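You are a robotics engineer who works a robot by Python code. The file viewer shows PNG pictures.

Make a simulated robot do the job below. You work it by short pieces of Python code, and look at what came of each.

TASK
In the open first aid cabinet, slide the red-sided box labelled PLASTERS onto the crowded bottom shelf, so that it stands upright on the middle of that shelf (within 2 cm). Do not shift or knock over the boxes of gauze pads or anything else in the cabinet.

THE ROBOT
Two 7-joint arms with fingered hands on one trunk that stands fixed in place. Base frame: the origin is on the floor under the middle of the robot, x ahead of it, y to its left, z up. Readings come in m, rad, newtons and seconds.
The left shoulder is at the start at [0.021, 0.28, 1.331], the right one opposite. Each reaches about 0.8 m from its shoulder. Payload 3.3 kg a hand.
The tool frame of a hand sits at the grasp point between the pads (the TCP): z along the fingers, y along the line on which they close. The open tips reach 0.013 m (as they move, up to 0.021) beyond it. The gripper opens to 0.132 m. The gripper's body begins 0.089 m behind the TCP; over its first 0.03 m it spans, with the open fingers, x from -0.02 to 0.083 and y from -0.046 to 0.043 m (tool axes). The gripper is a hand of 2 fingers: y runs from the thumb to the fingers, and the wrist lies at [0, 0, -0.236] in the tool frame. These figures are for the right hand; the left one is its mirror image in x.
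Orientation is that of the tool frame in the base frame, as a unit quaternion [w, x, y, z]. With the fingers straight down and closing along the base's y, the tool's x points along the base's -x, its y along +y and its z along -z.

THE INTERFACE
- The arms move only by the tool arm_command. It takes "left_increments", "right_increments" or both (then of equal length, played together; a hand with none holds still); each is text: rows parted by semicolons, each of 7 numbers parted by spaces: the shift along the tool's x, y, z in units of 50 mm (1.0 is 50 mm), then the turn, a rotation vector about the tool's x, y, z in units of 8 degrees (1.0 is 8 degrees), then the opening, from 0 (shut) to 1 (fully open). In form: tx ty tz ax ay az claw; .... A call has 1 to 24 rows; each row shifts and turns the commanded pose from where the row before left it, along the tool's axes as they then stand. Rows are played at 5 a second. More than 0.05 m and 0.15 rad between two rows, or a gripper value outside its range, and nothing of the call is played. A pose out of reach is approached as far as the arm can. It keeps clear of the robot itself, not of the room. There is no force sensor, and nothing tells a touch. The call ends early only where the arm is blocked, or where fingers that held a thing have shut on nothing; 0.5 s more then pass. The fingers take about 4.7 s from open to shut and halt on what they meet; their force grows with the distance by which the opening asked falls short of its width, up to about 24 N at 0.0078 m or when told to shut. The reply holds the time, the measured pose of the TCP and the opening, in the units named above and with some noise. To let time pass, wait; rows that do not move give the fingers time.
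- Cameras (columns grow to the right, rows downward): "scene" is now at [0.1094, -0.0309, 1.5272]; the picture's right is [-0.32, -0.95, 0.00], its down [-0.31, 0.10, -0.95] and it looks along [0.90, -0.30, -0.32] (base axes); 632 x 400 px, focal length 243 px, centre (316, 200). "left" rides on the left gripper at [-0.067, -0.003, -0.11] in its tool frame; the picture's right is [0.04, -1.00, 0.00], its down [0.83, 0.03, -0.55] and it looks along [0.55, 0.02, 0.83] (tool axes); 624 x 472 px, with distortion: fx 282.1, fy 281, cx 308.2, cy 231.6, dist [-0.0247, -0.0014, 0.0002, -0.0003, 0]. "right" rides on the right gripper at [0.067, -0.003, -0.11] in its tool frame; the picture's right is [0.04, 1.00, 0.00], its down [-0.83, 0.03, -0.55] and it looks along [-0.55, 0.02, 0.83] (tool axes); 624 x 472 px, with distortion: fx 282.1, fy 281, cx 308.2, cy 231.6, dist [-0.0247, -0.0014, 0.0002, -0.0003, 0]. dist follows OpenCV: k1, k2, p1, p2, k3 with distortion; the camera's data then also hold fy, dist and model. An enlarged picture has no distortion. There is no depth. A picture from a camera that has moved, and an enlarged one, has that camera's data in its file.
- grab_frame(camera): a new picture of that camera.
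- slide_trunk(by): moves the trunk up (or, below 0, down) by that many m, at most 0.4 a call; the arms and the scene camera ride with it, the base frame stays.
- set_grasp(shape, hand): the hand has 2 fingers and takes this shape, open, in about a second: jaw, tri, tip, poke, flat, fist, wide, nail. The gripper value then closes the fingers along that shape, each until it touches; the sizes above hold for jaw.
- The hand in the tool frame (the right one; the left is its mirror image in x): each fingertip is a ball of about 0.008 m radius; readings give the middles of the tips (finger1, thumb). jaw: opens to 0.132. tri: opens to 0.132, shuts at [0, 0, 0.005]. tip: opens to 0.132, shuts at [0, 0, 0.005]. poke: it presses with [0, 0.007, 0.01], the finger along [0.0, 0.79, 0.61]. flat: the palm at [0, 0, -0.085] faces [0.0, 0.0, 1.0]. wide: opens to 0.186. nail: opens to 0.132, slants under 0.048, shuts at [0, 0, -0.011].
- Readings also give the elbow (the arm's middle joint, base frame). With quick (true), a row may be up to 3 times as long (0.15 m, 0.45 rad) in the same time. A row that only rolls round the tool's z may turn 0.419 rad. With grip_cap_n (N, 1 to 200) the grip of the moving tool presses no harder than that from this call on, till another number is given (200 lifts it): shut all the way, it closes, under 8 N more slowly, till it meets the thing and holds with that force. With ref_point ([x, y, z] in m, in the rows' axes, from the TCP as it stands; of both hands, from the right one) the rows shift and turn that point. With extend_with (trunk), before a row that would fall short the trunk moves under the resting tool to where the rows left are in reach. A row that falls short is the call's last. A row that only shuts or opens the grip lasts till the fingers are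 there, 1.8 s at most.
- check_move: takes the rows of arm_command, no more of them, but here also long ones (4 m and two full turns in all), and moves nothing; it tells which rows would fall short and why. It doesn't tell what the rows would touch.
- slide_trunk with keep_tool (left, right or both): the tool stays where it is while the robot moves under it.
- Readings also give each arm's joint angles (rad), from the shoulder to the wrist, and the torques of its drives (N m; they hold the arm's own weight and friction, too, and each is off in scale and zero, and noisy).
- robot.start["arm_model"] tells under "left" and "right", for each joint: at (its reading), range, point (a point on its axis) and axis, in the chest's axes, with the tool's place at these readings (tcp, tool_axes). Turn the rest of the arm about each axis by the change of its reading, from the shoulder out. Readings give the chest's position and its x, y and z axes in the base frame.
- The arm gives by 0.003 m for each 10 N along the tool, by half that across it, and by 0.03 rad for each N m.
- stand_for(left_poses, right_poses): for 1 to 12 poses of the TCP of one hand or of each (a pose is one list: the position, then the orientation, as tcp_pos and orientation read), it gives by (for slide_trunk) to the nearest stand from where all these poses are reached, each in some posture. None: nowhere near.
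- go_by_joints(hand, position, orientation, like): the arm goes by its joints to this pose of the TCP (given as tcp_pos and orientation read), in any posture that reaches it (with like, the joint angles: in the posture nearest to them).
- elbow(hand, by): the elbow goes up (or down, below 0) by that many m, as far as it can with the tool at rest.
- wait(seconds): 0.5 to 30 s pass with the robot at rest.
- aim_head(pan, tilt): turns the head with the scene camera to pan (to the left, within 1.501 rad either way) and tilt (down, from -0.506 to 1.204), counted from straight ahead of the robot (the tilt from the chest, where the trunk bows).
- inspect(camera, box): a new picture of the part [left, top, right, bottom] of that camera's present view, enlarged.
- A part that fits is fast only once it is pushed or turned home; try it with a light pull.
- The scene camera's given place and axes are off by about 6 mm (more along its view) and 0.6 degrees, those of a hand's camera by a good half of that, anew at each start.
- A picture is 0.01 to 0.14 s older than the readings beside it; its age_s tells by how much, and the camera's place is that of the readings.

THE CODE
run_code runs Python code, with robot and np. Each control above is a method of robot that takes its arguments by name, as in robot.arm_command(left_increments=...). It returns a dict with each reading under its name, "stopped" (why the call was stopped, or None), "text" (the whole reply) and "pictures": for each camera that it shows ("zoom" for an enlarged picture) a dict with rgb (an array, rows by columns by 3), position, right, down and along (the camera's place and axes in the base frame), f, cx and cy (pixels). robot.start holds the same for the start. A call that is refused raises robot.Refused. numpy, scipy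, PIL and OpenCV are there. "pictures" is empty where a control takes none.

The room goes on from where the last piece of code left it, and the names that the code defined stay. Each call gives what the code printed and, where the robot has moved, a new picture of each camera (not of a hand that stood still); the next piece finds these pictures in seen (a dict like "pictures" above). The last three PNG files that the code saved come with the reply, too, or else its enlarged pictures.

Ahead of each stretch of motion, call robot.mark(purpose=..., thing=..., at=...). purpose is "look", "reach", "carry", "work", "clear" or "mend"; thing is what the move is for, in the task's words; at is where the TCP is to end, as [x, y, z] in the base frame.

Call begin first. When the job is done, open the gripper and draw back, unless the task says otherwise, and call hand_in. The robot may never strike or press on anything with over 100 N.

Request:
begin()

```text
The code runs in /workdir/runs/start0.
clock: 0.0
left_tcp_pos: [0.3508, 0.2811, 1.3568]
left_orientation: [0.001, 0.0, 1.0, 0.0]
left_grip_width: 0.1319
left_shape: jaw
left_fingertips: [[0.0002, 0.0749, 0.0053], [0.0006, -0.0753, 0.005]]
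left_joint angles: [2.838, 0.197, -2.553, 1.447, -1.463, 1.237, -2.498]
left_joint torques: [8.41, -0.29, 1.91, -4.43, -0.14, 0.01, 0.08]
left_elbow: [0.1284, 0.3216, 1.5981]
right_tcp_pos: [0.3473, -0.1971, 1.3604]
right_orientation: [-0.001, 0.0, 1.0, 0.0]
right_grip_width: 0.1318
right_shape: jaw
right_fingertips: [[0.0, 0.0739, 0.005], [0.0001, -0.074, 0.0049]]
right_joint angles: [2.794, 0.075, -2.365, 1.395, -1.464, 1.272, 0.843]
right_joint torques: [8.45, 2.36, 1.0, -5.08, -0.01, 0.04, -0.04]
right_elbow: [0.1399, -0.2823, 1.5983]
trunk travel left (down, up): [-0.612, 0.149]
chest position: [0.0047, 0.0004, 1.3304]
chest axes: [[1.0, 0.0, -0.007], [0.0, 1.0, -0.0003], [0.007, 0.0003, 1.0]]
head pan, tilt: [-0.323, 0.328]
at 0 s; pictures: scene, right, left
```

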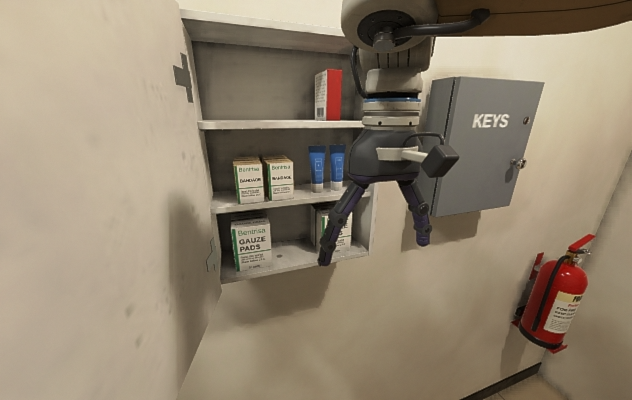

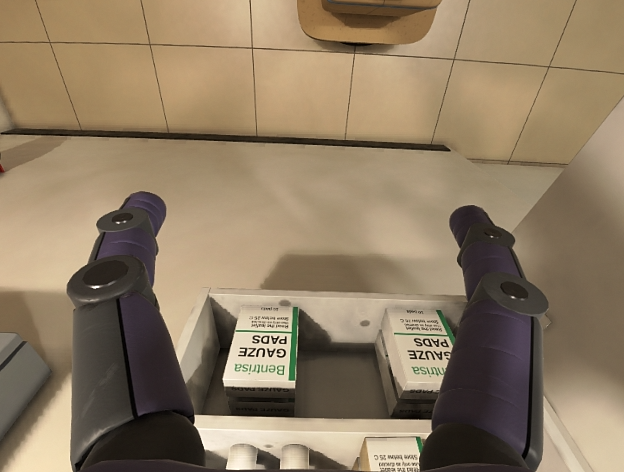

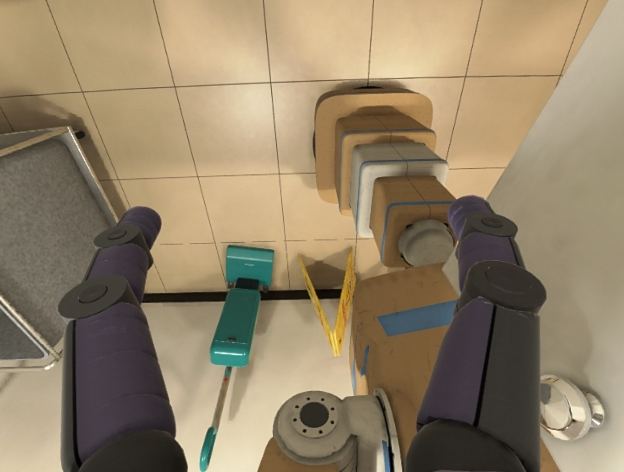

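```python
import numpy as np
from PIL import Image
print(robot.start.keys())
for k,v in robot.start['pictures'].items():
    print(k,{a:b for a,b in v.items() if a!='rgb'})
print(robot.start['arm_model'])
z1=robot.inspect(camera='scene',box=[170,0,400,300])
z2=robot.inspect(camera='scene',box=[280,50,380,135])
z3=robot.inspect(camera='scene',box=[205,185,385,295])
for z in (z1,z2,z3):
    print({a:(b if a!='rgb' else b.shape) for a,b in z['pictures']['zoom'].items()})
```

```text
dict_keys(['stopped', 'text', 'clock', 'left_tcp_pos', 'left_orientation', 'left_grip_width', 'left_shape', 'left_fingertips', 'left_joint angles', 'left_joint torques', 'left_elbow', 'right_tcp_pos', 'right_orientation', 'right_grip_width', 'right_shape', 'right_fingertips', 'right_joint angles', 'right_joint torques', 'right_elbow', 'trunk travel left (down, up)', 'chest position', 'chest axes', 'head pan, tilt', 'pictures', 'arm_model'])
scene {'position': array([ 0.1094, -0.0309,  1.5272]), 'right': array([-0.3179, -0.9481,  0.0012]), 'down': array([-0.308 ,  0.102 , -0.9459]), 'along': array([ 0.8967, -0.3011, -0.3244]), 'f': 242.9, 'cx': 316.0, 'cy': 200.0, 'age_s': 0.046}
right {'position': array([ 0.2816, -0.2007,  1.4703]), 'right': array([-3.990e-02,  9.992e-01, -3.000e-04]), 'down': array([0.8331, 0.0335, 0.5521]), 'along': array([ 0.5516,  0.0218, -0.8338]), 'f': 282.1, 'cx': 308.2, 'cy': 231.6, 'fy': 281.0, 'dist': array([-0.0247, -0.0014,  0.0002, -0.0003,  0.    ]), 'model': 'radial', 'age_s': 0.022}
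left {'position': array([0.4183, 0.2769, 1.4683]), 'right': array([-0.039 , -0.9992,  0.001 ]), 'down': array([-0.8331,  0.033 ,  0.5521]), 'along': array([-0.5517,  0.0207, -0.8337]), 'f': 282.1, 'cx': 308.2, 'cy': 231.6, 'fy': 281.0, 'dist': array([-0.0247, -0.0014,  0.0002, -0.0003,  0.    ]), 'model': 'radial', 'age_s': 0.028}
{'left': {'at': [2.83791, 0.19687, -2.55324, 1.44653, -1.46328, 1.23814, -2.49687], 'range': [[-1.15192, 2.96706], [-0.40143, 2.56563], [-2.56563, 2.56563], [0.03491, 2.51327], [-1.46608, 1.46608], [-2.00713, 2.00713], [-3.00197, 3.00197]], 'point': [[0.0161, 0.2137, 0.001], [0.0161, 0.2798, 0.001], [0.0415, 0.2969, 0.0829], [0.1241, 0.3213, 0.2698], [0.299, 0.2265, 0.2915], [0.3394, 0.28, 0.2688], [0.34, 0.28, 0.2138]], 'axis': [[0.0, -1.0, -0.0003], [-0.9551, -0.0001, 0.2963], [-0.2905, -0.1953, -0.9367], [0.4819, 0.8158, -0.3196], [-0.1858, -0.2613, -0.9472], [-0.7996, 0.6005, -0.0088], [-0.0109, 0.0002, 0.9999]], 'slides': [False, False, False, False, False, False, False], 'tcp': [0.342, 0.28, 0.0325], 'tool_axes': [[-0.9999, -0.0007, -0.0109], [-0.0007, 1.0, -0.0002], [0.0109, -0.0002, -0.9999]]}, 'right': {'at': [2.79375, 0.07453, -2.36527, 1.39504, -1.46398, 1.27235, 0.84387], 'range': [[-1.15192, 2.96706], [-0.40143, 2.56563], [-2.56563, 2.56563], [0.03491, 2.51327], [-1.46608, 1.46608], [-2.00713, 2.00713], [-3.00197, 3.00197]], 'point': [[0.0161, -0.2146, 0.0009], [0.0161, -0.2806, 0.0009], [0.0456, -0.2872, 0.0828], [0.1338, -0.2826, 0.2687], [0.2858, -0.1545, 0.2909], [0.3366, -0.1995, 0.2705], [0.337, -0.1995, 0.2155]], 'axis': [[0.0, -1.0, -0.0003], [0.9411, 0.0001, -0.3381], [0.3372, -0.0747, 0.9385], [-0.6415, 0.7114, 0.2871], [0.2115, -0.1958, 0.9576], [0.6648, 0.747, 0.0059], [0.0086, 0.0003, -1.0]], 'slides': [False, False, False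, False, False, False, False], 'tcp': [0.3386, -0.1994, 0.0342], 'tool_axes': [[-1.0, 0.0003, -0.0086], [0.0003, 1.0, 0.0003], [0.0086, 0.0003, -1.0]]}}
{'position': array([ 0.1094, -0.0309,  1.5272]), 'right': array([-0.3179, -0.9481,  0.0012]), 'down': array([-0.308 ,  0.102 , -0.9459]), 'along': array([ 0.8967, -0.3011, -0.3244]), 'f': 323.9, 'cx': 357.3, 'cy': 266.7, 'age_s': 0.046, 'rgb': (400, 632, 3)}
{'position': array([ 0.1094, -0.0309,  1.5272]), 'right': array([-0.3179, -0.9481,  0.0012]), 'down': array([-0.308 ,  0.102 , -0.9459]), 'along': array([ 0.8967, -0.3011, -0.3244]), 'f': 1143.3, 'cx': 250.1, 'cy': 705.9, 'age_s': 0.046, 'rgb': (400, 632, 3)}
{'position': array([ 0.1094, -0.0309,  1.5272]), 'right': array([-0.3179, -0.9481,  0.0012]), 'down': array([-0.308 ,  0.102 , -0.9459]), 'along': array([ 0.8967, -0.3011, -0.3244]), 'f': 853.0, 'cx': 389.7, 'cy': 59.6, 'age_s': 0.046, 'rgb': (400, 632, 3)}
at 0 s; pictures: 002_zoom.png, 003_zoom.png, 004_zoom.png
```

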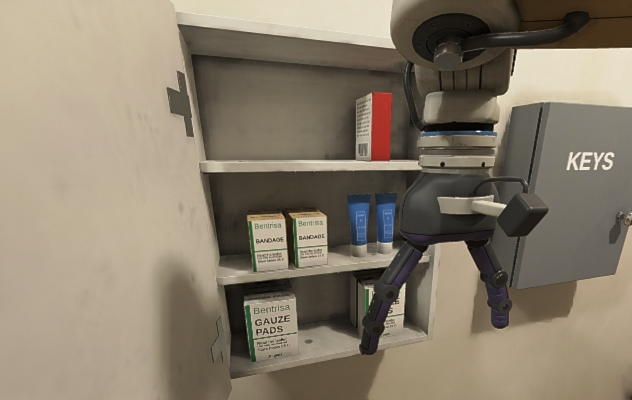

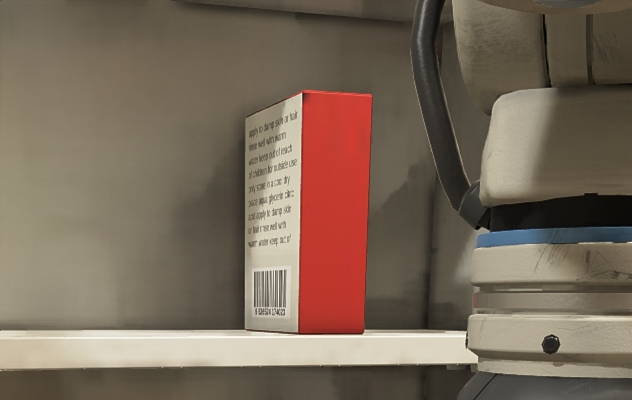

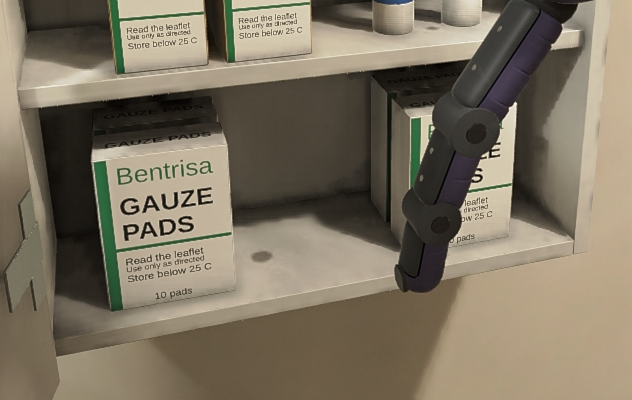

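```python
import cv2
def ray(p,u,v):
    if 'dist' in p and p.get('dist') is not None:
        K=np.array([[p['f'],0,p['cx']],[0,p.get('fy',p['f']),p['cy']],[0,0,1]])
        x,y=cv2.undistortPoints(np.array([[[u,v]]],float),K,np.array(p['dist']))[0,0]
    else:
        x=(u-p['cx'])/p['f'];y=(v-p['cy'])/p.get('fy',p['f'])
    d=np.array(p['along'])+x*np.array(p['right'])+y*np.array(p['down'])
    return np.array(p['position']),d/np.linalg.norm(d)
def tri(*obs):
    A=np.zeros((3,3));b=np.zeros(3);rs=[]
    for p,u,v in obs:
        o,d=ray(p,u,v);M=np.eye(3)-np.outer(d,d);A+=M;b+=M@o;rs.append((o,M))
    X=np.linalg.solve(A,b)
    return X.round(4),[round(float(np.linalg.norm(M@(X-o))),4) for o,M in rs]
def hit(p,u,v,ax,val):
    o,d=ray(p,u,v);return (o+d*(val-o[ax])/d[ax]).round(4)
def proj(p,X):
    X=np.atleast_2d(np.array(X,float))-np.array(p['position'])
    c=np.stack([X@np.array(p['right']),X@np.array(p['down']),X@np.array(p['along'])],1)
    K=np.array([[p['f'],0,p['cx']],[0,p.get('fy',p['f']),p['cy']],[0,0,1]])
    return cv2.projectPoints(c,np.zeros(3),np.zeros(3),K,np.array(p['dist']) if p.get('dist') is not None else np.zeros(5))[0][:,0]
def zoom(cam,box):
    return robot.inspect(camera=cam,box=box)['pictures']['zoom']
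def save(p,name,s=2,grid=50):
    im=cv2.resize(np.ascontiguousarray(p['rgb']),None,fx=s,fy=s,interpolation=cv2.INTER_CUBIC)
    Image.fromarray(im).save(name)
S0=robot.start['pictures']['scene'];R0=robot.start['pictures']['right']
Z1,Z2,Z3=[z['pictures']['zoom'] for z in (z1,z2,z3)]
RZ1=zoom('right',[170,270,350,420])
RZ2=zoom('right',[340,270,520,420])
RZ3=zoom('right',[160,272,560,472])
print({a:(b if a!='rgb' else b.shape) for a,b in RZ1.items()})
```

```text
{'position': array([ 0.2816, -0.2007,  1.4703]), 'right': array([-3.990e-02,  9.992e-01, -3.000e-04]), 'down': array([0.8331, 0.0335, 0.5521]), 'along': array([ 0.5516,  0.0218, -0.8338]), 'f': 864.0, 'cx': 462.3, 'cy': -118.4, 'age_s': 0.022, 'rgb': (471, 624, 3)}
at 0 s; pictures: 005_zoom.png, 006_zoom.png, 007_zoom.png
```

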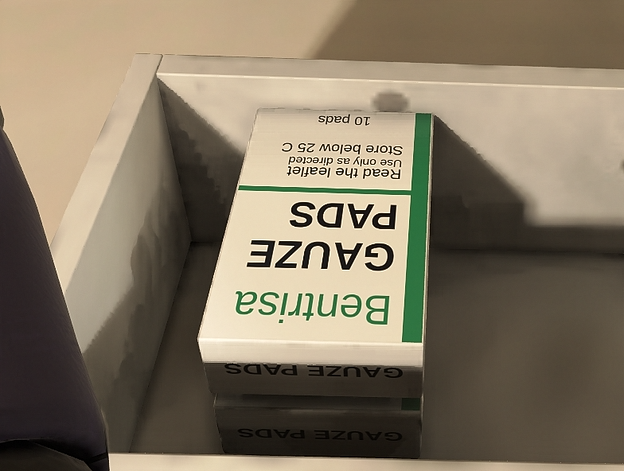

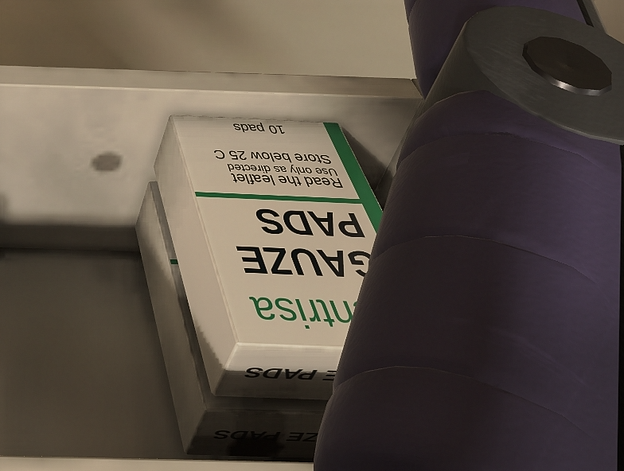

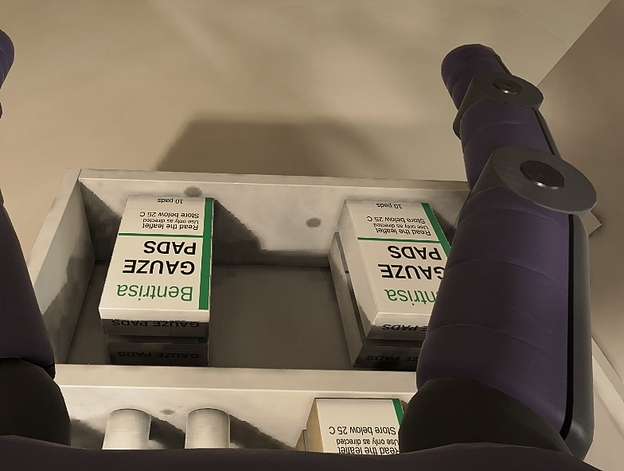

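```python
pts={'spot':((Z3,262,257),(RZ2,106,161)),
'Lg_br':((Z3,236,291),(RZ2,171,116)),
'Lg_tr':((Z3,226,146),(RZ2,238,344)),
'Lg_bl':((Z3,110,311),(RZ2,337,122)),
'Rg_tl':((Z3,409,118),(RZ1,423,343)),
'Rg_br':((Z3,509,237),(RZ1,258,109)),
'cab_in_br':((Z3,574,238),(RZ1,157,72)),
'cab_out_br':((Z3,587,251),(RZ1,135,54))}
for k,v in pts.items(): print(k,*tri(*v))
Z4=zoom('scene',[195,190,300,295]);Z5=zoom('scene',[280,180,385,285]);Z6=zoom('scene',[175,0,380,140])
```

```text
spot [ 0.6013 -0.1085  1.2176] [0.0031, 0.0031]
Lg_br [ 0.5675 -0.0858  1.2188] [0.0022, 0.0022]
Lg_tr [ 0.5697 -0.0853  1.3163] [0.0019, 0.0019]
Lg_bl [ 0.5699 -0.0115  1.2184] [0.003, 0.003]
Rg_tl [ 0.5761 -0.2017  1.3148] [0.0031, 0.0031]
Rg_br [ 0.5699 -0.2746  1.2196] [0.0032, 0.0032]
cab_in_br [ 0.5411 -0.3092  1.2282] [0.0042, 0.0042]
cab_out_br [ 0.5472 -0.3239  1.2123] [0.0039, 0.0039]
at 0 s; pictures: 008_zoom.png, 009_zoom.png, 010_zoom.png
```

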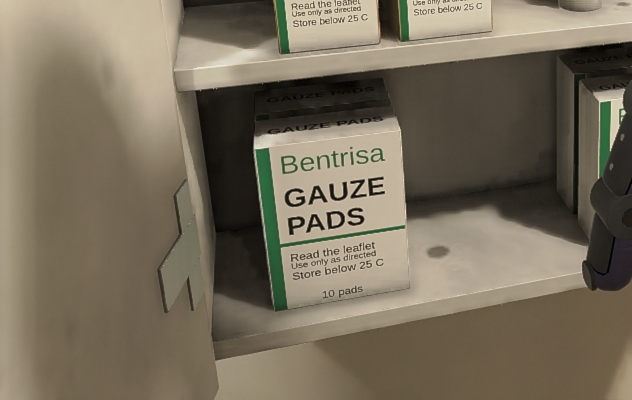

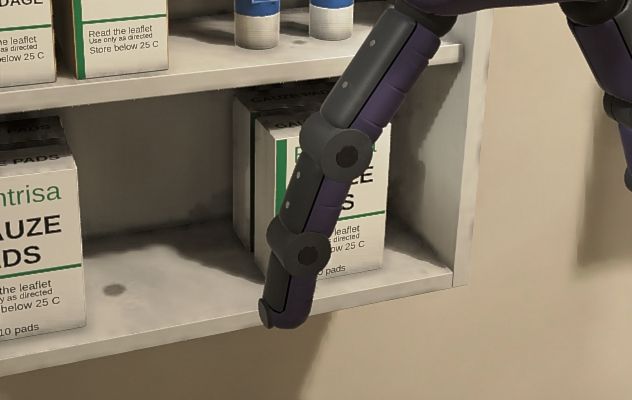

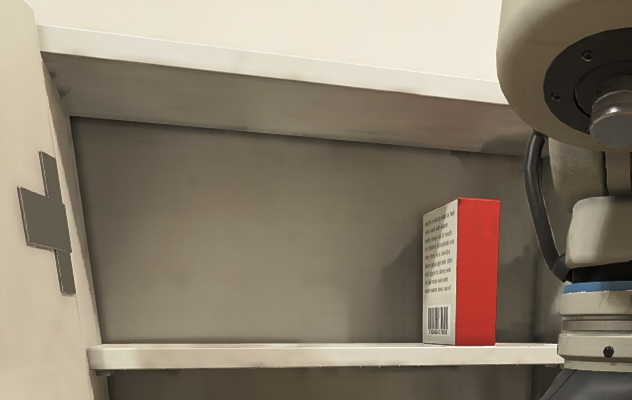

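```python
xf=0.546
print('bottom shelf left front top',hit(Z4,213,343,0,xf),hit(Z4,213,343,2,1.22))
print('bottom shelf left front bot',hit(Z4,215,360,0,xf))
print('bottom shelf right front top',hit(Z5,452,273,0,xf),hit(Z5,452,273,2,1.22))
print('bottom back',hit(Z4,412,200,2,1.22),hit(Z4,555,178,2,1.22),hit(Z4,216,232,2,1.22))
print('R: front',hit(RZ1,157,72,2,1.22),hit(RZ1,620,88,2,1.22),hit(RZ2,420,98,2,1.22),'back',hit(RZ1,191,243,2,1.22),hit(RZ1,620,255,2,1.22),hit(RZ2,135,252,2,1.22))
print('R gauze',hit(RZ1,258,109,2,1.22),hit(RZ1,433,113,2,1.22),hit(RZ2,171,116,2,1.22),hit(RZ2,337,122,2,1.22),hit(RZ2,153,163,2,1.22),hit(RZ2,150,182,2,1.22),hit(RZ2,135,229,2,1.22))
print('mid shelf left',hit(Z4,174,70,0,xf),hit(Z4,177,91,0,xf),'right',hit(Z5,462,44,0,xf),hit(Z5,462,62,0,xf))
print('top shelf left',hit(Z6,88,349,0,xf),hit(Z6,90,369,0,xf),hit(Z6,555,347,0,xf))
print('top',hit(Z6,38,25,0,xf),hit(Z6,41,52,0,xf),hit(Z6,500,105,0,xf))
for x in (0.55,0.56,0.57):
  print('box',x,[hit(Z2,u,v,0,x) for u,v in [(303,91),(372,94),(299,334),(364,334)]])
print('box side',[hit(Z2,u,v,1,-0.21) for u,v in [(303,91),(246,116),(299,334),(245,330)]])
print('door',hit(Z4,218,395,0,xf))
```

```text
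bottom shelf left front top [0.546  0.0191 1.2252] [0.5536 0.02   1.22  ]
bottom shelf left front bot [0.546  0.0194 1.2148]
bottom shelf right front top [ 0.546  -0.3074  1.2266] [ 0.5556 -0.3135  1.22  ]
bottom back [ 0.6732 -0.1025  1.22  ] [ 0.6731 -0.2038  1.22  ] [0.671 0.022 1.22 ]
R: front [ 0.545  -0.3146  1.22  ] [ 0.5467 -0.125   1.22  ] [0.5478 0.0152 1.22  ] back [ 0.6606 -0.3161  1.22  ] [ 0.6619 -0.1088  1.22  ] [ 0.6614 -0.0865  1.22  ]
R gauze [ 0.5653 -0.2755  1.22  ] [ 0.5648 -0.2018  1.22  ] [ 0.563  -0.0878  1.22  ] [ 0.5639 -0.0153  1.22  ] [ 0.5941 -0.0899  1.22  ] [ 0.6074 -0.0888  1.22  ] [ 0.6429 -0.0897  1.22  ]
mid shelf left [0.546  0.0182 1.3748] [0.546  0.0183 1.3644] right [ 0.546  -0.3019  1.375 ] [ 0.546  -0.3028  1.3643]
top shelf left [0.546  0.0177 1.5189] [0.546  0.0181 1.5084] [ 0.546  -0.2686  1.5186]
top [0.546  0.0184 1.6663] [0.546  0.0188 1.6554] [ 0.546  -0.223   1.6543]
box 0.55 [array([ 0.55  , -0.1991,  1.6047]), array([ 0.55  , -0.2267,  1.6052]), array([ 0.55  , -0.1989,  1.5197]), array([ 0.55  , -0.2266,  1.5196])]
box 0.56 [array([ 0.56  , -0.2029,  1.6065]), array([ 0.56  , -0.2312,  1.607 ]), array([ 0.56  , -0.2027,  1.5196]), array([ 0.56  , -0.231 ,  1.5195])]
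box 0.57 [array([ 0.57  , -0.2067,  1.6083]), array([ 0.57  , -0.2356,  1.6088]), array([ 0.57  , -0.2065,  1.5194]), array([ 0.57  , -0.2355,  1.5193])]
box side [array([ 0.5787, -0.21  ,  1.6098]), array([ 0.6497, -0.21  ,  1.6109]), array([ 0.5792, -0.21  ,  1.5192]), array([ 0.6511, -0.21  ,  1.5199])]
door [0.546  0.0205 1.1931]
at 0 s; pictures: none, as the robot has not moved
```

```python
from scipy.spatial.transform import Rotation as Ro, Slerp
def q2R(q): return Ro.from_quat([q[1],q[2],q[3],q[0]])
def R2q(R): 
    q=R.as_quat();return [q[3],q[0],q[1],q[2]]
def rows_from(p0,R0_,poses):
    out=[];p=np.array(p0,float);R=R0_
    for (p1,R1,g) in poses:
        d=R.inv().apply(np.array(p1)-p)/0.05
        a=(R.inv()*R1).as_rotvec()/np.radians(8)
        out.append(' '.join('%.5f'%v for v in [*d,*a,g]));p=np.array(p1,float);R=R1
    return '; '.join(out)
def line(p0,Ra,p1,Rb,n,g0,g1=None,ease=False):
    g1=g0 if g1 is None else g1
    sl=Slerp([0,1],Ro.concatenate([Ra,Rb]));o=[]
    for i in range(1,n+1):
        t=i/n
        if ease: t=0.5*t+0.5*(0.5-0.5*np.cos(np.pi*t))
        o.append((np.array(p0)*(1-t)+np.array(p1)*t,sl(t),g0+(g1-g0)*i/n))
    return o
Rdn=Ro.from_matrix(np.array([[0,0,-1],[0,1,0],[1,0,0]],float).T)
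Rup=Ro.from_matrix(np.array([[0,0,1],[0,-1,0],[1,0,0]],float).T)
p0=np.array(robot.start['right_tcp_pos']);Rs=q2R(robot.start['right_orientation'])
pre=np.array([0.485,-0.22,1.565])
for name,R in (('dn',Rdn),('up',Rup)):
    W=line(p0,Rs,pre,R,12,1,0.55)+[([0.595,-0.22,1.565],R,.55),([0.595,-0.22,1.58],R,.2),([0.47,-0.22,1.58],R,.2),([0.47,-0.146,1.29],R,.2),([0.595,-0.146,1.285],R,.2),([0.595,-0.146,1.27],R,.2),([0.46,-0.146,1.27],R,.4)]
    r=robot.check_move(right_increments=rows_from(p0,Rs,W))
    print(name,r['text'])
    print(robot.stand_for(right_poses=[[*map(float,w[0]),*map(float,R2q(w[1]))] for w in W[11:]])['text'])
```

```text
dn right hand would fall short: row 16, 17, 18, 19 (row 16: the arm would meet the robot's body; short by 0.083 m and 0.0 rad; another posture of the arm reaches the last pose; with extend_with the robot looks for a place from which the rows are in reach)
right fingertips at the last pose, as now bent (base frame): [[0.464, -0.074, 1.27], [0.464, -0.222, 1.27]]
by: 0.0
up right hand would fall short: row 1, 2, 3, 4, 5, 6, 7, 8, 9, 10, 11, 12, 13, 14, 15, 16, 17, 18, 19 (row 1: joint 3, 5 at its end (1 is at the shoulder); short by 0.012 m and 0.122 rad; another posture of the arm reaches the last pose; with extend_with the robot looks for a place from which the rows are in reach)
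right fingertips at the last pose, as now bent (base frame): [[0.464, -0.222, 1.27], [0.463, -0.074, 1.27]]
by: -0.1
at 0 s; pictures: scene
```

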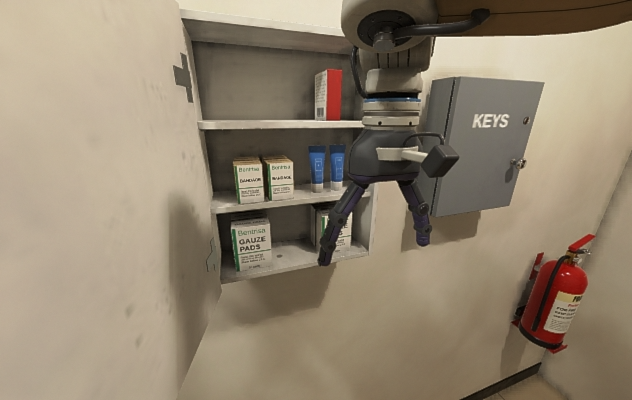

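```python
from scipy.optimize import least_squares
M=robot.start['arm_model']['right']
CP=np.array(robot.start['chest position']);CA=np.array(robot.start['chest axes']).T
def fk(q,dz=0):
    T=np.eye(4);P=[]
    for i in range(7):
        a=np.array(M['axis'][i]);pt=np.array(M['point'][i]);R=Ro.from_rotvec(a/np.linalg.norm(a)*(q[i]-M['at'][i])).as_matrix()
        P.append(T[:3,:3]@pt+T[:3,3])
        A=np.eye(4);A[:3,:3]=R;A[:3,3]=pt-R@pt;T=T@A
    tcp=T[:3,:3]@np.array(M['tcp'])+T[:3,3];R=T[:3,:3]@np.array(M['tool_axes']).T
    c=CP+[0,0,dz]
    return c+CA@tcp,CA@R,np.array([c+CA@p for p in P])
rng_=np.array(M['range'])
def ik(p,R,q0,dz=0,w=1e-3):
    def f(q):
        t,Rm,_=fk(q,dz)
        return np.r_[t-p,0.3*(R.inv()*Ro.from_matrix(Rm)).as_rotvec(),w*(q-q0)]
    s=least_squares(f,np.clip(q0,rng_[:,0]+1e-4,rng_[:,1]-1e-4),bounds=(rng_[:,0],rng_[:,1]))
    return s.x,np.linalg.norm(s.fun[:6])
np.set_printoptions(precision=3,suppress=True,linewidth=200)
q=np.array(M['at'])
W=line(p0,Rs,pre,Rdn,12,1,0.55)+line(pre,Rdn,[0.595,-0.22,1.565],Rdn,3,1)+line([0.595,-0.22,1.565],Rdn,[0.48,-0.22,1.58],Rdn,3,1)+line([0.48,-0.22,1.58],Rdn,[0.48,-0.146,1.285],Rdn,8,1)+line([0.48,-0.146,1.285],Rdn,[0.595,-0.146,1.27],Rdn,3,1)
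for w in W:
    q,e=ik(w[0],w[1],q);P=fk(q)[2]
    print(w[0],q,round(e,4),'elbow',P[3],'w5',P[4])
```

```text
[ 0.359 -0.199  1.377] [ 2.821  0.137 -2.274  1.425 -1.432  1.14   0.944] 0.0 elbow [ 0.131 -0.298  1.602] w5 [ 0.273 -0.161  1.634]
[ 0.37  -0.201  1.395] [ 2.86   0.2   -2.199  1.481 -1.396  1.015  1.037] 0.0 elbow [ 0.119 -0.316  1.605] w5 [ 0.25  -0.17   1.646]
[ 0.382 -0.203  1.412] [ 2.896  0.254 -2.143  1.542 -1.358  0.894  1.117] 0.0 elbow [ 0.107 -0.33   1.606] w5 [ 0.229 -0.179  1.652]
[ 0.393 -0.205  1.429] [ 2.928  0.302 -2.102  1.607 -1.32   0.774  1.187] 0.0 elbow [ 0.096 -0.344  1.607] w5 [ 0.21  -0.186  1.654]
[ 0.405 -0.207  1.446] [ 2.956  0.345 -2.072  1.674 -1.284  0.651  1.249] 0.0 elbow [ 0.088 -0.355  1.606] w5 [ 0.194 -0.193  1.653]
[ 0.416 -0.209  1.463] [ 2.967  0.387 -2.034  1.738 -1.269  0.515  1.298] 0.0 elbow [ 0.083 -0.367  1.604] w5 [ 0.182 -0.199  1.65 ]
[ 0.428 -0.21   1.48 ] [ 2.967  0.426 -1.996  1.8   -1.262  0.371  1.339] 0.0 elbow [ 0.081 -0.377  1.601] w5 [ 0.173 -0.205  1.644]
[ 0.439 -0.212  1.497] [ 2.967  0.457 -1.979  1.863 -1.244  0.225  1.379] 0.0 elbow [ 0.08  -0.385  1.598] w5 [ 0.167 -0.209  1.636]
[ 0.451 -0.214  1.514] [ 2.967  0.48  -1.982  1.922 -1.216  0.074  1.415] 0.0 elbow [ 0.08  -0.392  1.595] w5 [ 0.165 -0.213  1.627]
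[ 0.462 -0.216  1.531] [ 2.96   0.497 -1.995  1.972 -1.186 -0.086  1.445] 0.0 elbow [ 0.082 -0.396  1.593] w5 [ 0.167 -0.217  1.616]
[ 0.474 -0.218  1.548] [ 2.944  0.507 -2.017  2.011 -1.155 -0.256  1.464] 0.0 elbow [ 0.086 -0.399  1.59 ] w5 [ 0.174 -0.22   1.605]
[ 0.485 -0.22   1.565] [ 2.916  0.513 -2.044  2.035 -1.119 -0.434  1.47 ] 0.0 elbow [ 0.094 -0.401  1.587] w5 [ 0.184 -0.223  1.595]
[ 0.522 -0.22   1.565] [ 2.829  0.494 -2.078  1.911 -1.021 -0.472  1.355] 0.0 elbow [ 0.117 -0.397  1.582] w5 [ 0.222 -0.227  1.596]
[ 0.558 -0.22   1.565] [ 2.747  0.466 -2.11   1.776 -0.916 -0.485  1.244] 0.0 elbow [ 0.139 -0.389  1.575] w5 [ 0.259 -0.231  1.596]
[ 0.595 -0.22   1.565] [ 2.668  0.427 -2.141  1.627 -0.809 -0.471  1.143] 0.0 elbow [ 0.161 -0.379  1.568] w5 [ 0.296 -0.233  1.594]
[ 0.557 -0.22   1.57 ] [ 2.76   0.462 -2.113  1.766 -0.915 -0.468  1.242] 0.0 elbow [ 0.137 -0.388  1.577] w5 [ 0.257 -0.23   1.6  ]
[ 0.518 -0.22   1.575] [ 2.855  0.488 -2.084  1.89  -1.015 -0.438  1.344] 0.0 elbow [ 0.111 -0.395  1.585] w5 [ 0.218 -0.227  1.604]
[ 0.48 -0.22  1.58] [ 2.954  0.507 -2.051  1.999 -1.103 -0.384  1.442] 0.0 elbow [ 0.085 -0.4    1.591] w5 [ 0.178 -0.223  1.606]
[ 0.48  -0.211  1.543] [ 2.922  0.468 -2.071  2.117 -1.139 -0.475  1.595] 0.0 elbow [ 0.094 -0.389  1.593] w5 [ 0.181 -0.21   1.576]
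[ 0.48  -0.202  1.506] [ 2.884  0.398 -2.1    2.218 -1.189 -0.566  1.775] 0.0 elbow [ 0.106 -0.371  1.596] w5 [ 0.184 -0.194  1.543]
[ 0.48  -0.192  1.469] [ 2.839  0.289 -2.142  2.301 -1.257 -0.653  1.993] 0.0 elbow [ 0.122 -0.34   1.599] w5 [ 0.187 -0.175  1.509]
[ 0.48  -0.183  1.433] [ 2.785  0.134 -2.201  2.364 -1.348 -0.728  2.264] 0.0 elbow [ 0.139 -0.296  1.598] w5 [ 0.191 -0.153  1.469]
[ 0.48  -0.174  1.396] [ 2.717 -0.067 -2.282  2.404 -1.46  -0.78   2.585] 0.0 elbow [ 0.158 -0.239  1.586] w5 [ 0.193 -0.131  1.422]
[ 0.48  -0.164  1.359] [ 2.683 -0.35  -2.439  2.417 -1.466 -0.797  2.92 ] 0.0 elbow [ 0.159 -0.163  1.561] w5 [ 0.194 -0.115  1.37 ]
[ 0.48  -0.155  1.322] [ 2.606 -0.401 -2.463  2.377 -1.466 -0.8    2.948] 0.0154 elbow [ 0.174 -0.15   1.544] w5 [ 0.201 -0.107  1.35 ]
[ 0.48  -0.146  1.285] [ 2.511 -0.401 -2.473  2.319 -1.466 -0.82   2.912] 0.0331 elbow [ 0.194 -0.15   1.528] w5 [ 0.212 -0.101  1.335]
[ 0.518 -0.146  1.28 ] [ 2.378 -0.401 -2.566  2.16  -1.466 -0.9    2.858] 0.0164 elbow [ 0.22  -0.152  1.503] w5 [ 0.247 -0.096  1.313]
[ 0.557 -0.146  1.275] [ 2.245 -0.317 -2.566  1.989 -1.466 -0.992  2.699] 0.0021 elbow [ 0.249 -0.175  1.481] w5 [ 0.283 -0.092  1.303]
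[ 0.595 -0.146  1.27 ] [ 2.199 -0.207 -2.564  1.831 -1.196 -1.055  2.322] 0.0 elbow [ 0.263 -0.205  1.477] w5 [ 0.324 -0.104  1.315]
at 0 s; pictures: none, as the robot has not moved
```

```python
rs=np.random.default_rng(0)
def family(p,R,dz=0,n=80):
    S=[]
    for i in range(n):
        q0=rs.uniform(rng_[:,0],rng_[:,1]);q,e=ik(np.array(p),R,q0,dz,1e-4)
        if e<1e-3 and all(np.linalg.norm(q-s)>0.3 for s in S): S.append(q)
    S.sort(key=lambda q:q[0])
    for q in S:
        P=fk(q,dz)[2];print(q,'margin %.2f'%np.min(np.minimum(q-rng_[:,0],rng_[:,1]-q)),'elbow',P[3],'w5',P[4])
    return S
print('top');A=family(pre,Rdn)
print('bottom');B=family([0.48,-0.146,1.285],Rdn)
```

```text
top
[-0.45   2.562  1.425  2.01  -1.366 -0.51   1.406] margin 0.00 elbow [ 0.138 -0.416  1.562] w5 [ 0.187 -0.226  1.599]
[ 1.393 -0.14  -0.02   2.078 -0.419 -1.925 -1.181] margin 0.08 elbow [ 0.309 -0.239  1.307] w5 [ 0.273 -0.245  1.503]
[ 1.409  0.038 -0.244  2.084 -0.009 -1.914 -1.315] margin 0.09 elbow [ 0.313 -0.285  1.31 ] w5 [ 0.273 -0.237  1.5  ]
[ 1.424 -0.304  0.187  2.061 -0.782 -1.953 -1.065] margin 0.05 elbow [ 0.301 -0.198  1.317] w5 [ 0.275 -0.252  1.507]
[ 1.53   0.274 -0.594  2.071  0.591 -1.936 -1.512] margin 0.07 elbow [ 0.306 -0.344  1.342] w5 [ 0.274 -0.224  1.499]
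[ 1.619  0.358 -0.762  2.057  0.846 -1.96  -1.592] margin 0.05 elbow [ 0.299 -0.364  1.364] w5 [ 0.276 -0.219  1.499]
[ 2.597  0.587 -1.58   1.998 -1.466 -0.545  1.385] margin 0.00 elbow [ 0.156 -0.418  1.551] w5 [ 0.188 -0.227  1.601]
[ 2.768  0.565 -1.826  2.019 -1.286 -0.484  1.425] margin 0.18 elbow [ 0.124 -0.413  1.571] w5 [ 0.186 -0.225  1.598]
[ 2.967  0.487 -2.121  2.041 -1.055 -0.417  1.488] margin 0.00 elbow [ 0.083 -0.395  1.593] w5 [ 0.184 -0.222  1.594]
bottom
[ 0.294 -0.398 -0.697  2.362  1.19  -0.717 -2.738] margin 0.00 elbow [ 0.116 -0.151  1.087] w5 [ 0.19  -0.103  1.267]
[ 0.446 -0.246 -0.839  2.358  1.466 -0.728 -2.727] margin 0.00 elbow [ 0.157 -0.189  1.089] w5 [ 0.191 -0.103  1.266]
[ 0.794  0.171 -0.578  2.358 -1.456 -1.859  0.414] margin 0.01 elbow [ 0.243 -0.315  1.144] w5 [ 0.264 -0.208  1.312]
[ 0.951  0.356 -0.838  2.363 -1.119 -1.847  0.4  ] margin 0.15 elbow [ 0.259 -0.362  1.183] w5 [ 0.263 -0.209  1.312]
[ 1.158  0.486 -1.136  2.366 -0.789 -1.838  0.382] margin 0.15 elbow [ 0.272 -0.394  1.233] w5 [ 0.262 -0.21   1.31 ]
[ 1.514  0.553 -1.613  2.369 -0.327 -1.831  0.353] margin 0.14 elbow [ 0.283 -0.409  1.314] w5 [ 0.262 -0.21   1.309]
[ 1.764  0.508 -1.948  2.369 -0.005 -1.83   0.332] margin 0.14 elbow [ 0.285 -0.399  1.371] w5 [ 0.262 -0.211  1.307]
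[ 2.166  0.187 -2.566  2.367  0.723 -1.837  0.286] margin 0.00 elbow [ 0.274 -0.319  1.473] w5 [ 0.262 -0.212  1.304]
at 0 s; pictures: none, as the robot has not moved
```

```python
def Rp(pitch,yaw=0): return Ro.from_euler('z',yaw,degrees=True)*Ro.from_euler('y',pitch,degrees=True)*Rdn
for pitch in (25,30,35):
    R=Rp(pitch);q=np.array(M['at'])
    pre=np.array([0.49,-0.22,1.575])
    W=line(p0,Rs,pre,R,8,1,0.55)+line(pre,R,[0.595,-0.22,1.57],R,2,1)+line([0.595,-0.22,1.57],R,[0.48,-0.22,1.582],R,2,1)+line([0.48,-0.22,1.582],R,[0.48,-0.146,1.29],R,7,1)+line([0.48,-0.146,1.29],R,[0.595,-0.146,1.275],R,3,1)+line([0.595,-0.146,1.275],R,[0.48,-0.146,1.32],R,2,1)
    print(pitch,R.apply([0,0,1]),robot.check_move(right_increments=rows_from(p0,Rs,W))['text'])
    if pitch==30:
      for w in W:
        q,e=ik(w[0],w[1],q);P=fk(q)[2]
        print(w[0],q,round(e,4),'elbow',P[3],'w5',P[4])
```

```text
25 [ 0.906  0.    -0.423] every row is in reach
right fingertips at the last pose, as now bent (base frame): [[0.483, -0.074, 1.318], [0.483, -0.222, 1.318]]
30 [ 0.866  0.    -0.5  ] every row is in reach
right fingertips at the last pose, as now bent (base frame): [[0.483, -0.074, 1.318], [0.483, -0.222, 1.318]]
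[ 0.365 -0.2    1.387] [ 2.831  0.072 -2.364  1.338 -1.44   1.213  0.851] 0.0 elbow [ 0.13  -0.281  1.602] w5 [ 0.282 -0.156  1.64 ]
[ 0.383 -0.203  1.414] [ 2.87   0.09  -2.34   1.308 -1.414  1.131  0.875] 0.0 elbow [ 0.119 -0.286  1.607] w5 [ 0.267 -0.162  1.659]
[ 0.401 -0.206  1.441] [ 2.902  0.114 -2.311  1.288 -1.379  1.037  0.907] 0.0 elbow [ 0.11  -0.292  1.61 ] w5 [ 0.252 -0.168  1.674]
[ 0.419 -0.209  1.468] [ 2.928  0.14  -2.282  1.28  -1.338  0.934  0.944] 0.0 elbow [ 0.102 -0.3    1.612] w5 [ 0.24  -0.175  1.686]
[ 0.436 -0.211  1.495] [ 2.947  0.168 -2.255  1.281 -1.289  0.824  0.98 ] 0.0 elbow [ 0.096 -0.307  1.613] w5 [ 0.229 -0.183  1.694]
[ 0.454 -0.214  1.521] [ 2.959  0.197 -2.229  1.288 -1.24   0.704  1.012] 0.0 elbow [ 0.092 -0.315  1.613] w5 [ 0.222 -0.19   1.699]
[ 0.472 -0.217  1.548] [ 2.965  0.224 -2.214  1.302 -1.181  0.582  1.042] 0.0 elbow [ 0.089 -0.323  1.612] w5 [ 0.217 -0.198  1.701]
[ 0.49  -0.22   1.575] [ 2.965  0.249 -2.205  1.317 -1.117  0.455  1.065] 0.0 elbow [ 0.089 -0.33   1.611] w5 [ 0.217 -0.205  1.701]
[ 0.542 -0.22   1.573] [ 2.836  0.158 -2.286  1.093 -1.036  0.488  0.993] 0.0 elbow [ 0.127 -0.305  1.603] w5 [ 0.27  -0.202  1.698]
[ 0.595 -0.22   1.57 ] [ 2.683  0.023 -2.439  0.777 -0.922  0.625  0.942] 0.0 elbow [ 0.17  -0.269  1.583] w5 [ 0.324 -0.196  1.688]
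[ 0.537 -0.22   1.576] [ 2.866  0.15  -2.329  1.113 -0.999  0.521  1.024] 0.0 elbow [ 0.12  -0.303  1.606] w5 [ 0.265 -0.202  1.699]
[ 0.48  -0.22   1.582] [ 2.967  0.257 -2.152  1.295 -1.184  0.451  1.029] 0.0 elbow [ 0.087 -0.331  1.612] w5 [ 0.207 -0.204  1.709]
[ 0.48  -0.209  1.54 ] [ 2.944  0.325 -2.1    1.526 -1.161  0.323  1.187] 0.0 elbow [ 0.092 -0.35   1.606] w5 [ 0.207 -0.201  1.674]
[ 0.48  -0.199  1.499] [ 2.909  0.359 -2.074  1.713 -1.14   0.211  1.331] 0.0 elbow [ 0.1   -0.359  1.602] w5 [ 0.208 -0.195  1.639]
[ 0.48  -0.188  1.457] [ 2.865  0.366 -2.063  1.866 -1.122  0.104  1.467] 0.0 elbow [ 0.111 -0.361  1.597] w5 [ 0.211 -0.188  1.604]
[ 0.48  -0.178  1.415] [ 2.812  0.346 -2.065  1.991 -1.108 -0.006  1.599] 0.0 elbow [ 0.126 -0.356  1.594] w5 [ 0.214 -0.178  1.569]
[ 0.48  -0.167  1.373] [ 2.749  0.301 -2.077  2.09  -1.102 -0.118  1.729] 0.0 elbow [ 0.144 -0.343  1.589] w5 [ 0.219 -0.166  1.534]
[ 0.48  -0.157  1.332] [ 2.675  0.232 -2.099  2.161 -1.104 -0.233  1.859] 0.0 elbow [ 0.165 -0.323  1.582] w5 [ 0.223 -0.152  1.498]
[ 0.48  -0.146  1.29 ] [ 2.591  0.141 -2.13   2.204 -1.116 -0.347  1.99 ] 0.0 elbow [ 0.187 -0.297  1.571] w5 [ 0.229 -0.136  1.461]
[ 0.518 -0.146  1.285] [ 2.511  0.154 -2.184  2.051 -1.043 -0.377  1.829] 0.0 elbow [ 0.207 -0.302  1.556] w5 [ 0.269 -0.139  1.458]
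[ 0.557 -0.146  1.28 ] [ 2.435  0.153 -2.23   1.89  -0.957 -0.379  1.679] 0.0 elbow [ 0.224 -0.302  1.541] w5 [ 0.308 -0.143  1.454]
[ 0.595 -0.146  1.275] [ 2.361  0.136 -2.272  1.716 -0.869 -0.354  1.545] 0.0 elbow [ 0.24  -0.298  1.525] w5 [ 0.345 -0.147  1.448]
[ 0.537 -0.146  1.297] [ 2.512  0.16  -2.208  1.956 -0.988 -0.335  1.732] 0.0 elbow [ 0.207 -0.304  1.556] w5 [ 0.286 -0.142  1.469]
[ 0.48  -0.146  1.32 ] [ 2.672  0.169 -2.127  2.162 -1.077 -0.251  1.915] 0.0 elbow [ 0.167 -0.306  1.583] w5 [ 0.224 -0.14   1.487]
35 [ 0.819  0.    -0.574] right hand would fall short: row 10 (row 10: joint 3 at its end (1 is at the shoulder); short by 0.013 m and 0.0 rad; another posture of the arm reaches the last pose; with extend_with the robot looks for a place from which the rows are in reach)
right fingertips at the last pose, as now bent (base frame): [[0.483, -0.074, 1.318], [0.483, -0.222, 1.318]]
at 0 s; pictures: scene
```

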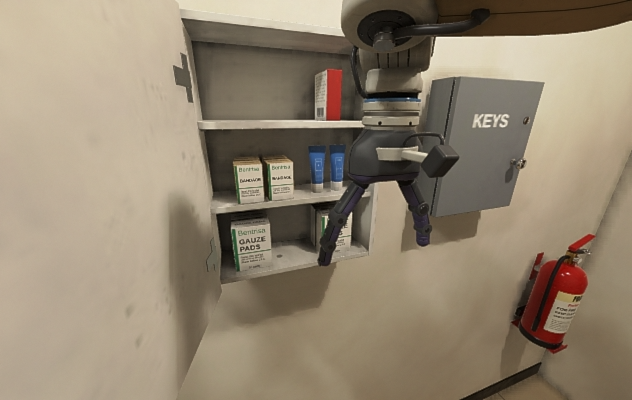

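```python
RG=Rp(25)
cur={'p':p0.copy(),'R':Rs}
def play(W,**kw):
    rows=rows_from(cur['p'],cur['R'],W)
    c=robot.check_move(right_increments=rows)['text']
    if not c.startswith('every row'):
        print('NOT PLAYED',c);return None
    r=robot.arm_command(right_increments=rows,**kw)
    cur['p']=np.array(W[-1][0],float);cur['R']=W[-1][1]
    print('stopped',r['stopped'])
    for k in ('clock','right_tcp_pos','right_orientation','right_grip_width','right_fingertips','right_joint angles','right_joint torques','right_elbow','chest position','left_tcp_pos'): print(k,r[k])
    print('err',np.array(r['right_tcp_pos'])-cur['p'],np.degrees((q2R(r['right_orientation'])*cur['R'].inv()).as_rotvec()))
    return r
np.set_printoptions(precision=4)
pre=np.array([0.50,-0.22,1.585])
robot.mark(purpose='reach',thing='red-sided box labelled PLASTERS',at=pre.tolist())
r1=play(line(p0,Rs,pre,RG,12,1,0.6,ease=True))
```

```text
stopped None
clock 3.6
right_tcp_pos [0.4968, -0.2213, 1.5843]
right_orientation [0.536, -0.001, 0.844, 0.0]
right_grip_width 0.0782
right_fingertips [[0.0006, 0.047, 0.0046], [0.0001, -0.0476, 0.0044]]
right_joint angles [2.908, 0.325, -2.033, 1.356, -1.218, 0.265, 1.035]
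right_joint torques [7.35, 0.71, 2.06, -4.73, 0.66, -0.58, -0.02]
right_elbow [0.0996, -0.3508, 1.6015]
chest position [0.0044, 0.0, 1.3302]
left_tcp_pos [0.3506, 0.2808, 1.3568]
err [-0.0032 -0.0013 -0.0007] [-0.0616  0.1631  0.0967]
at 4 s; pictures: scene, right
```

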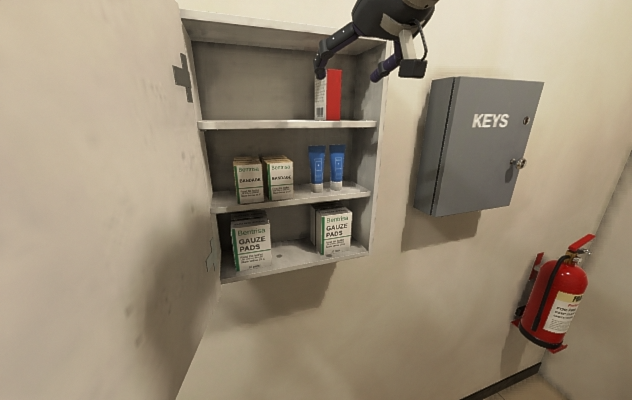

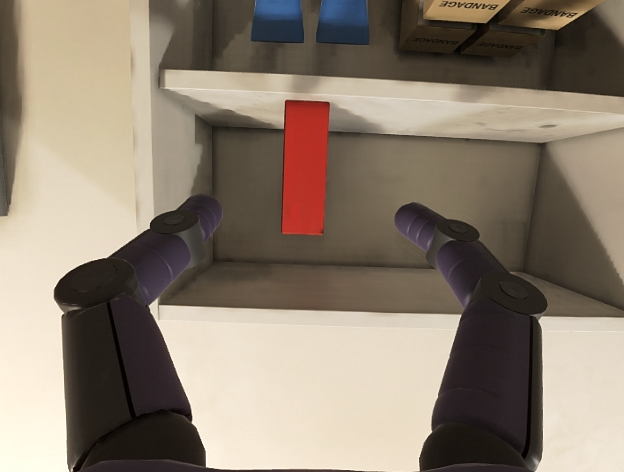

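```python
R1=seen['right'];S1=seen['scene']
print({a:b for a,b in R1.items() if a!='rgb'})
A1=zoom('right',[200,85,410,245])
A2=zoom('scene',[290,30,400,140])
A3=zoom('scene',[205,180,385,295])
```

```text
{'position': array([ 0.37  , -0.2253,  1.5688]), 'right': array([-0.0178,  0.9992, -0.0363]), 'down': array([-0.1487,  0.0333,  0.9883]), 'along': array([0.9887, 0.0231, 0.1479]), 'f': 282.1, 'cx': 308.2, 'cy': 231.6, 'fy': 281.0, 'dist': array([-0.0247, -0.0014,  0.0002, -0.0003,  0.    ]), 'model': 'radial', 'age_s': 0.037}
at 4 s; pictures: 023_zoom.png, 024_zoom.png, 025_zoom.png
```

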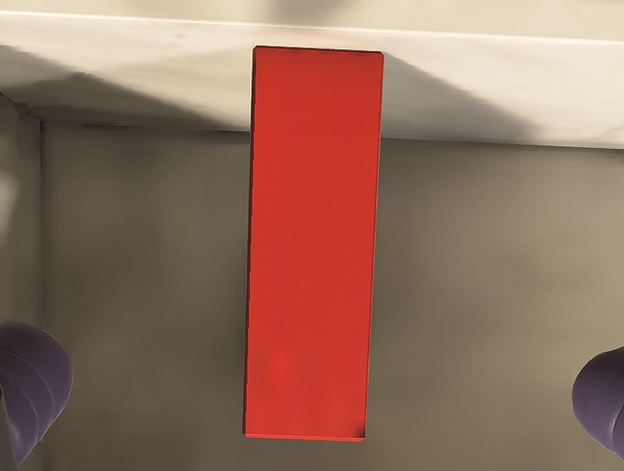

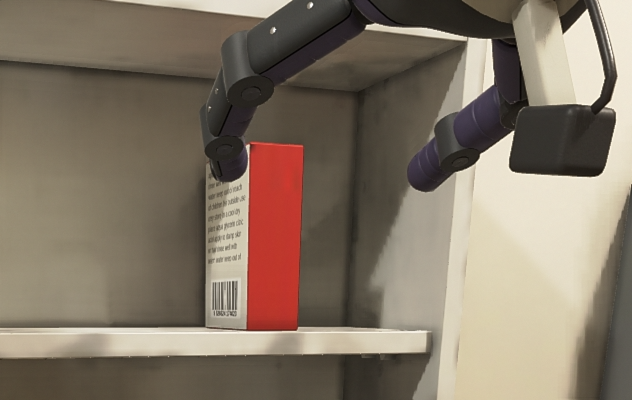

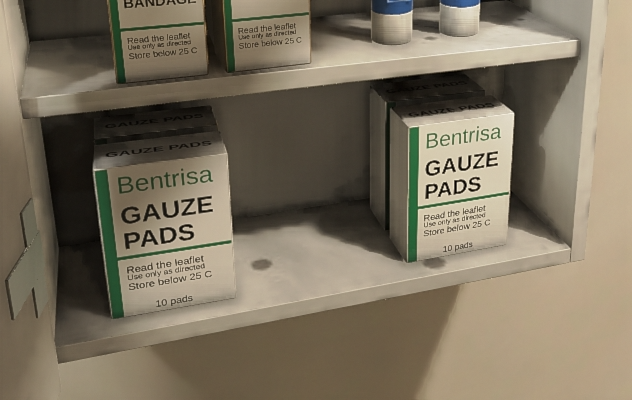

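```python
pts2={'box_bl':((A2,247,330),(A1,384,52)),
'box_br':((A2,298,330),(A1,254,45)),
'box_tl':((A2,250,142),(A1,365,441)),
'box_tr':((A2,304,145),(A1,243,437)),
'tshelf_r_top':((A2,431,333),(R1,160,87)),
'tshelf_r_bot':((A2,430,352),(R1,160,69)),
'ceil_r_front':((A2,468,40),(R1,160,306)),
'ceil_r_back':((A2,359,92),(R1,213,262)),
'ceil_l_back':((Z6,71,117),(R1,524,272)),
'tshelf_l_back':((Z6,102,344),(R1,543,143)),
}
for k,v in pts2.items(): print(k,*tri(*v))
# fingertips as check of the scene camera
Rm=q2R(r1['right_orientation']);tp=np.array(r1['right_tcp_pos'])
tips=tp+Rm.apply(r1['right_fingertips']);print(tips,proj(A2,tips),proj(R1,tips))
for z in (1.513,1.516,1.519):
  print(z,[hit(A1,u,v,2,z) for u,v in [(384,52),(254,45),(320,28),(42,123),(500,143)]])
```

```text
box_bl [ 0.5645 -0.2073  1.5156] [0.005, 0.005]
box_br [ 0.5619 -0.2358  1.5159] [0.005, 0.005]
box_tl [ 0.5764 -0.209   1.6057] [0.004, 0.004]
box_tr [ 0.5803 -0.2404  1.6065] [0.0042, 0.0042]
tshelf_r_top [ 0.5372 -0.3026  1.5168] [0.0043, 0.0043]
tshelf_r_bot [ 0.5365 -0.3023  1.5074] [0.0041, 0.0041]
ceil_r_front [ 0.5916 -0.3404  1.6686] [0.0002, 0.0002]
ceil_r_back [ 0.7037 -0.3323  1.6628] [0.0028, 0.0028]
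ceil_l_back [0.6602 0.0203 1.6525] [0.0032, 0.0032]
tshelf_l_back [0.659  0.0199 1.5158] [0.0043, 0.0043]
[[ 0.5006 -0.1743  1.5818]
 [ 0.5008 -0.2689  1.5824]] [[236.3835 179.7235]
 [430.1192 187.9557]] [[410.5703 221.1759]
 [208.1109 215.5436]]
1.513 [array([ 0.5582, -0.2103,  1.513 ]), array([ 0.5573, -0.2385,  1.513 ]), array([ 0.5446, -0.2244,  1.513 ]), array([ 0.6461, -0.312 ,  1.513 ]), array([ 0.6475, -0.1639,  1.513 ])]
1.516 [array([ 0.548 , -0.2111,  1.516 ]), array([ 0.5472, -0.2378,  1.516 ]), array([ 0.5352, -0.2245,  1.516 ]), array([ 0.6312, -0.3073,  1.516 ]), array([ 0.6326, -0.1672,  1.516 ])]
1.519 [array([ 0.5379, -0.2119,  1.519 ]), array([ 0.5371, -0.237 ,  1.519 ]), array([ 0.5258, -0.2245,  1.519 ]), array([ 0.6164, -0.3027,  1.519 ]), array([ 0.6177, -0.1705,  1.519 ])]
at 4 s; pictures: none, as the robot has not moved
```

```python
B1=zoom('right',[130,45,270,150])
B2=zoom('right',[130,185,310,335])
B3=zoom('right',[380,100,624,330])
```

```text
at 4 s; pictures: 026_zoom.png, 027_zoom.png, 028_zoom.png
```

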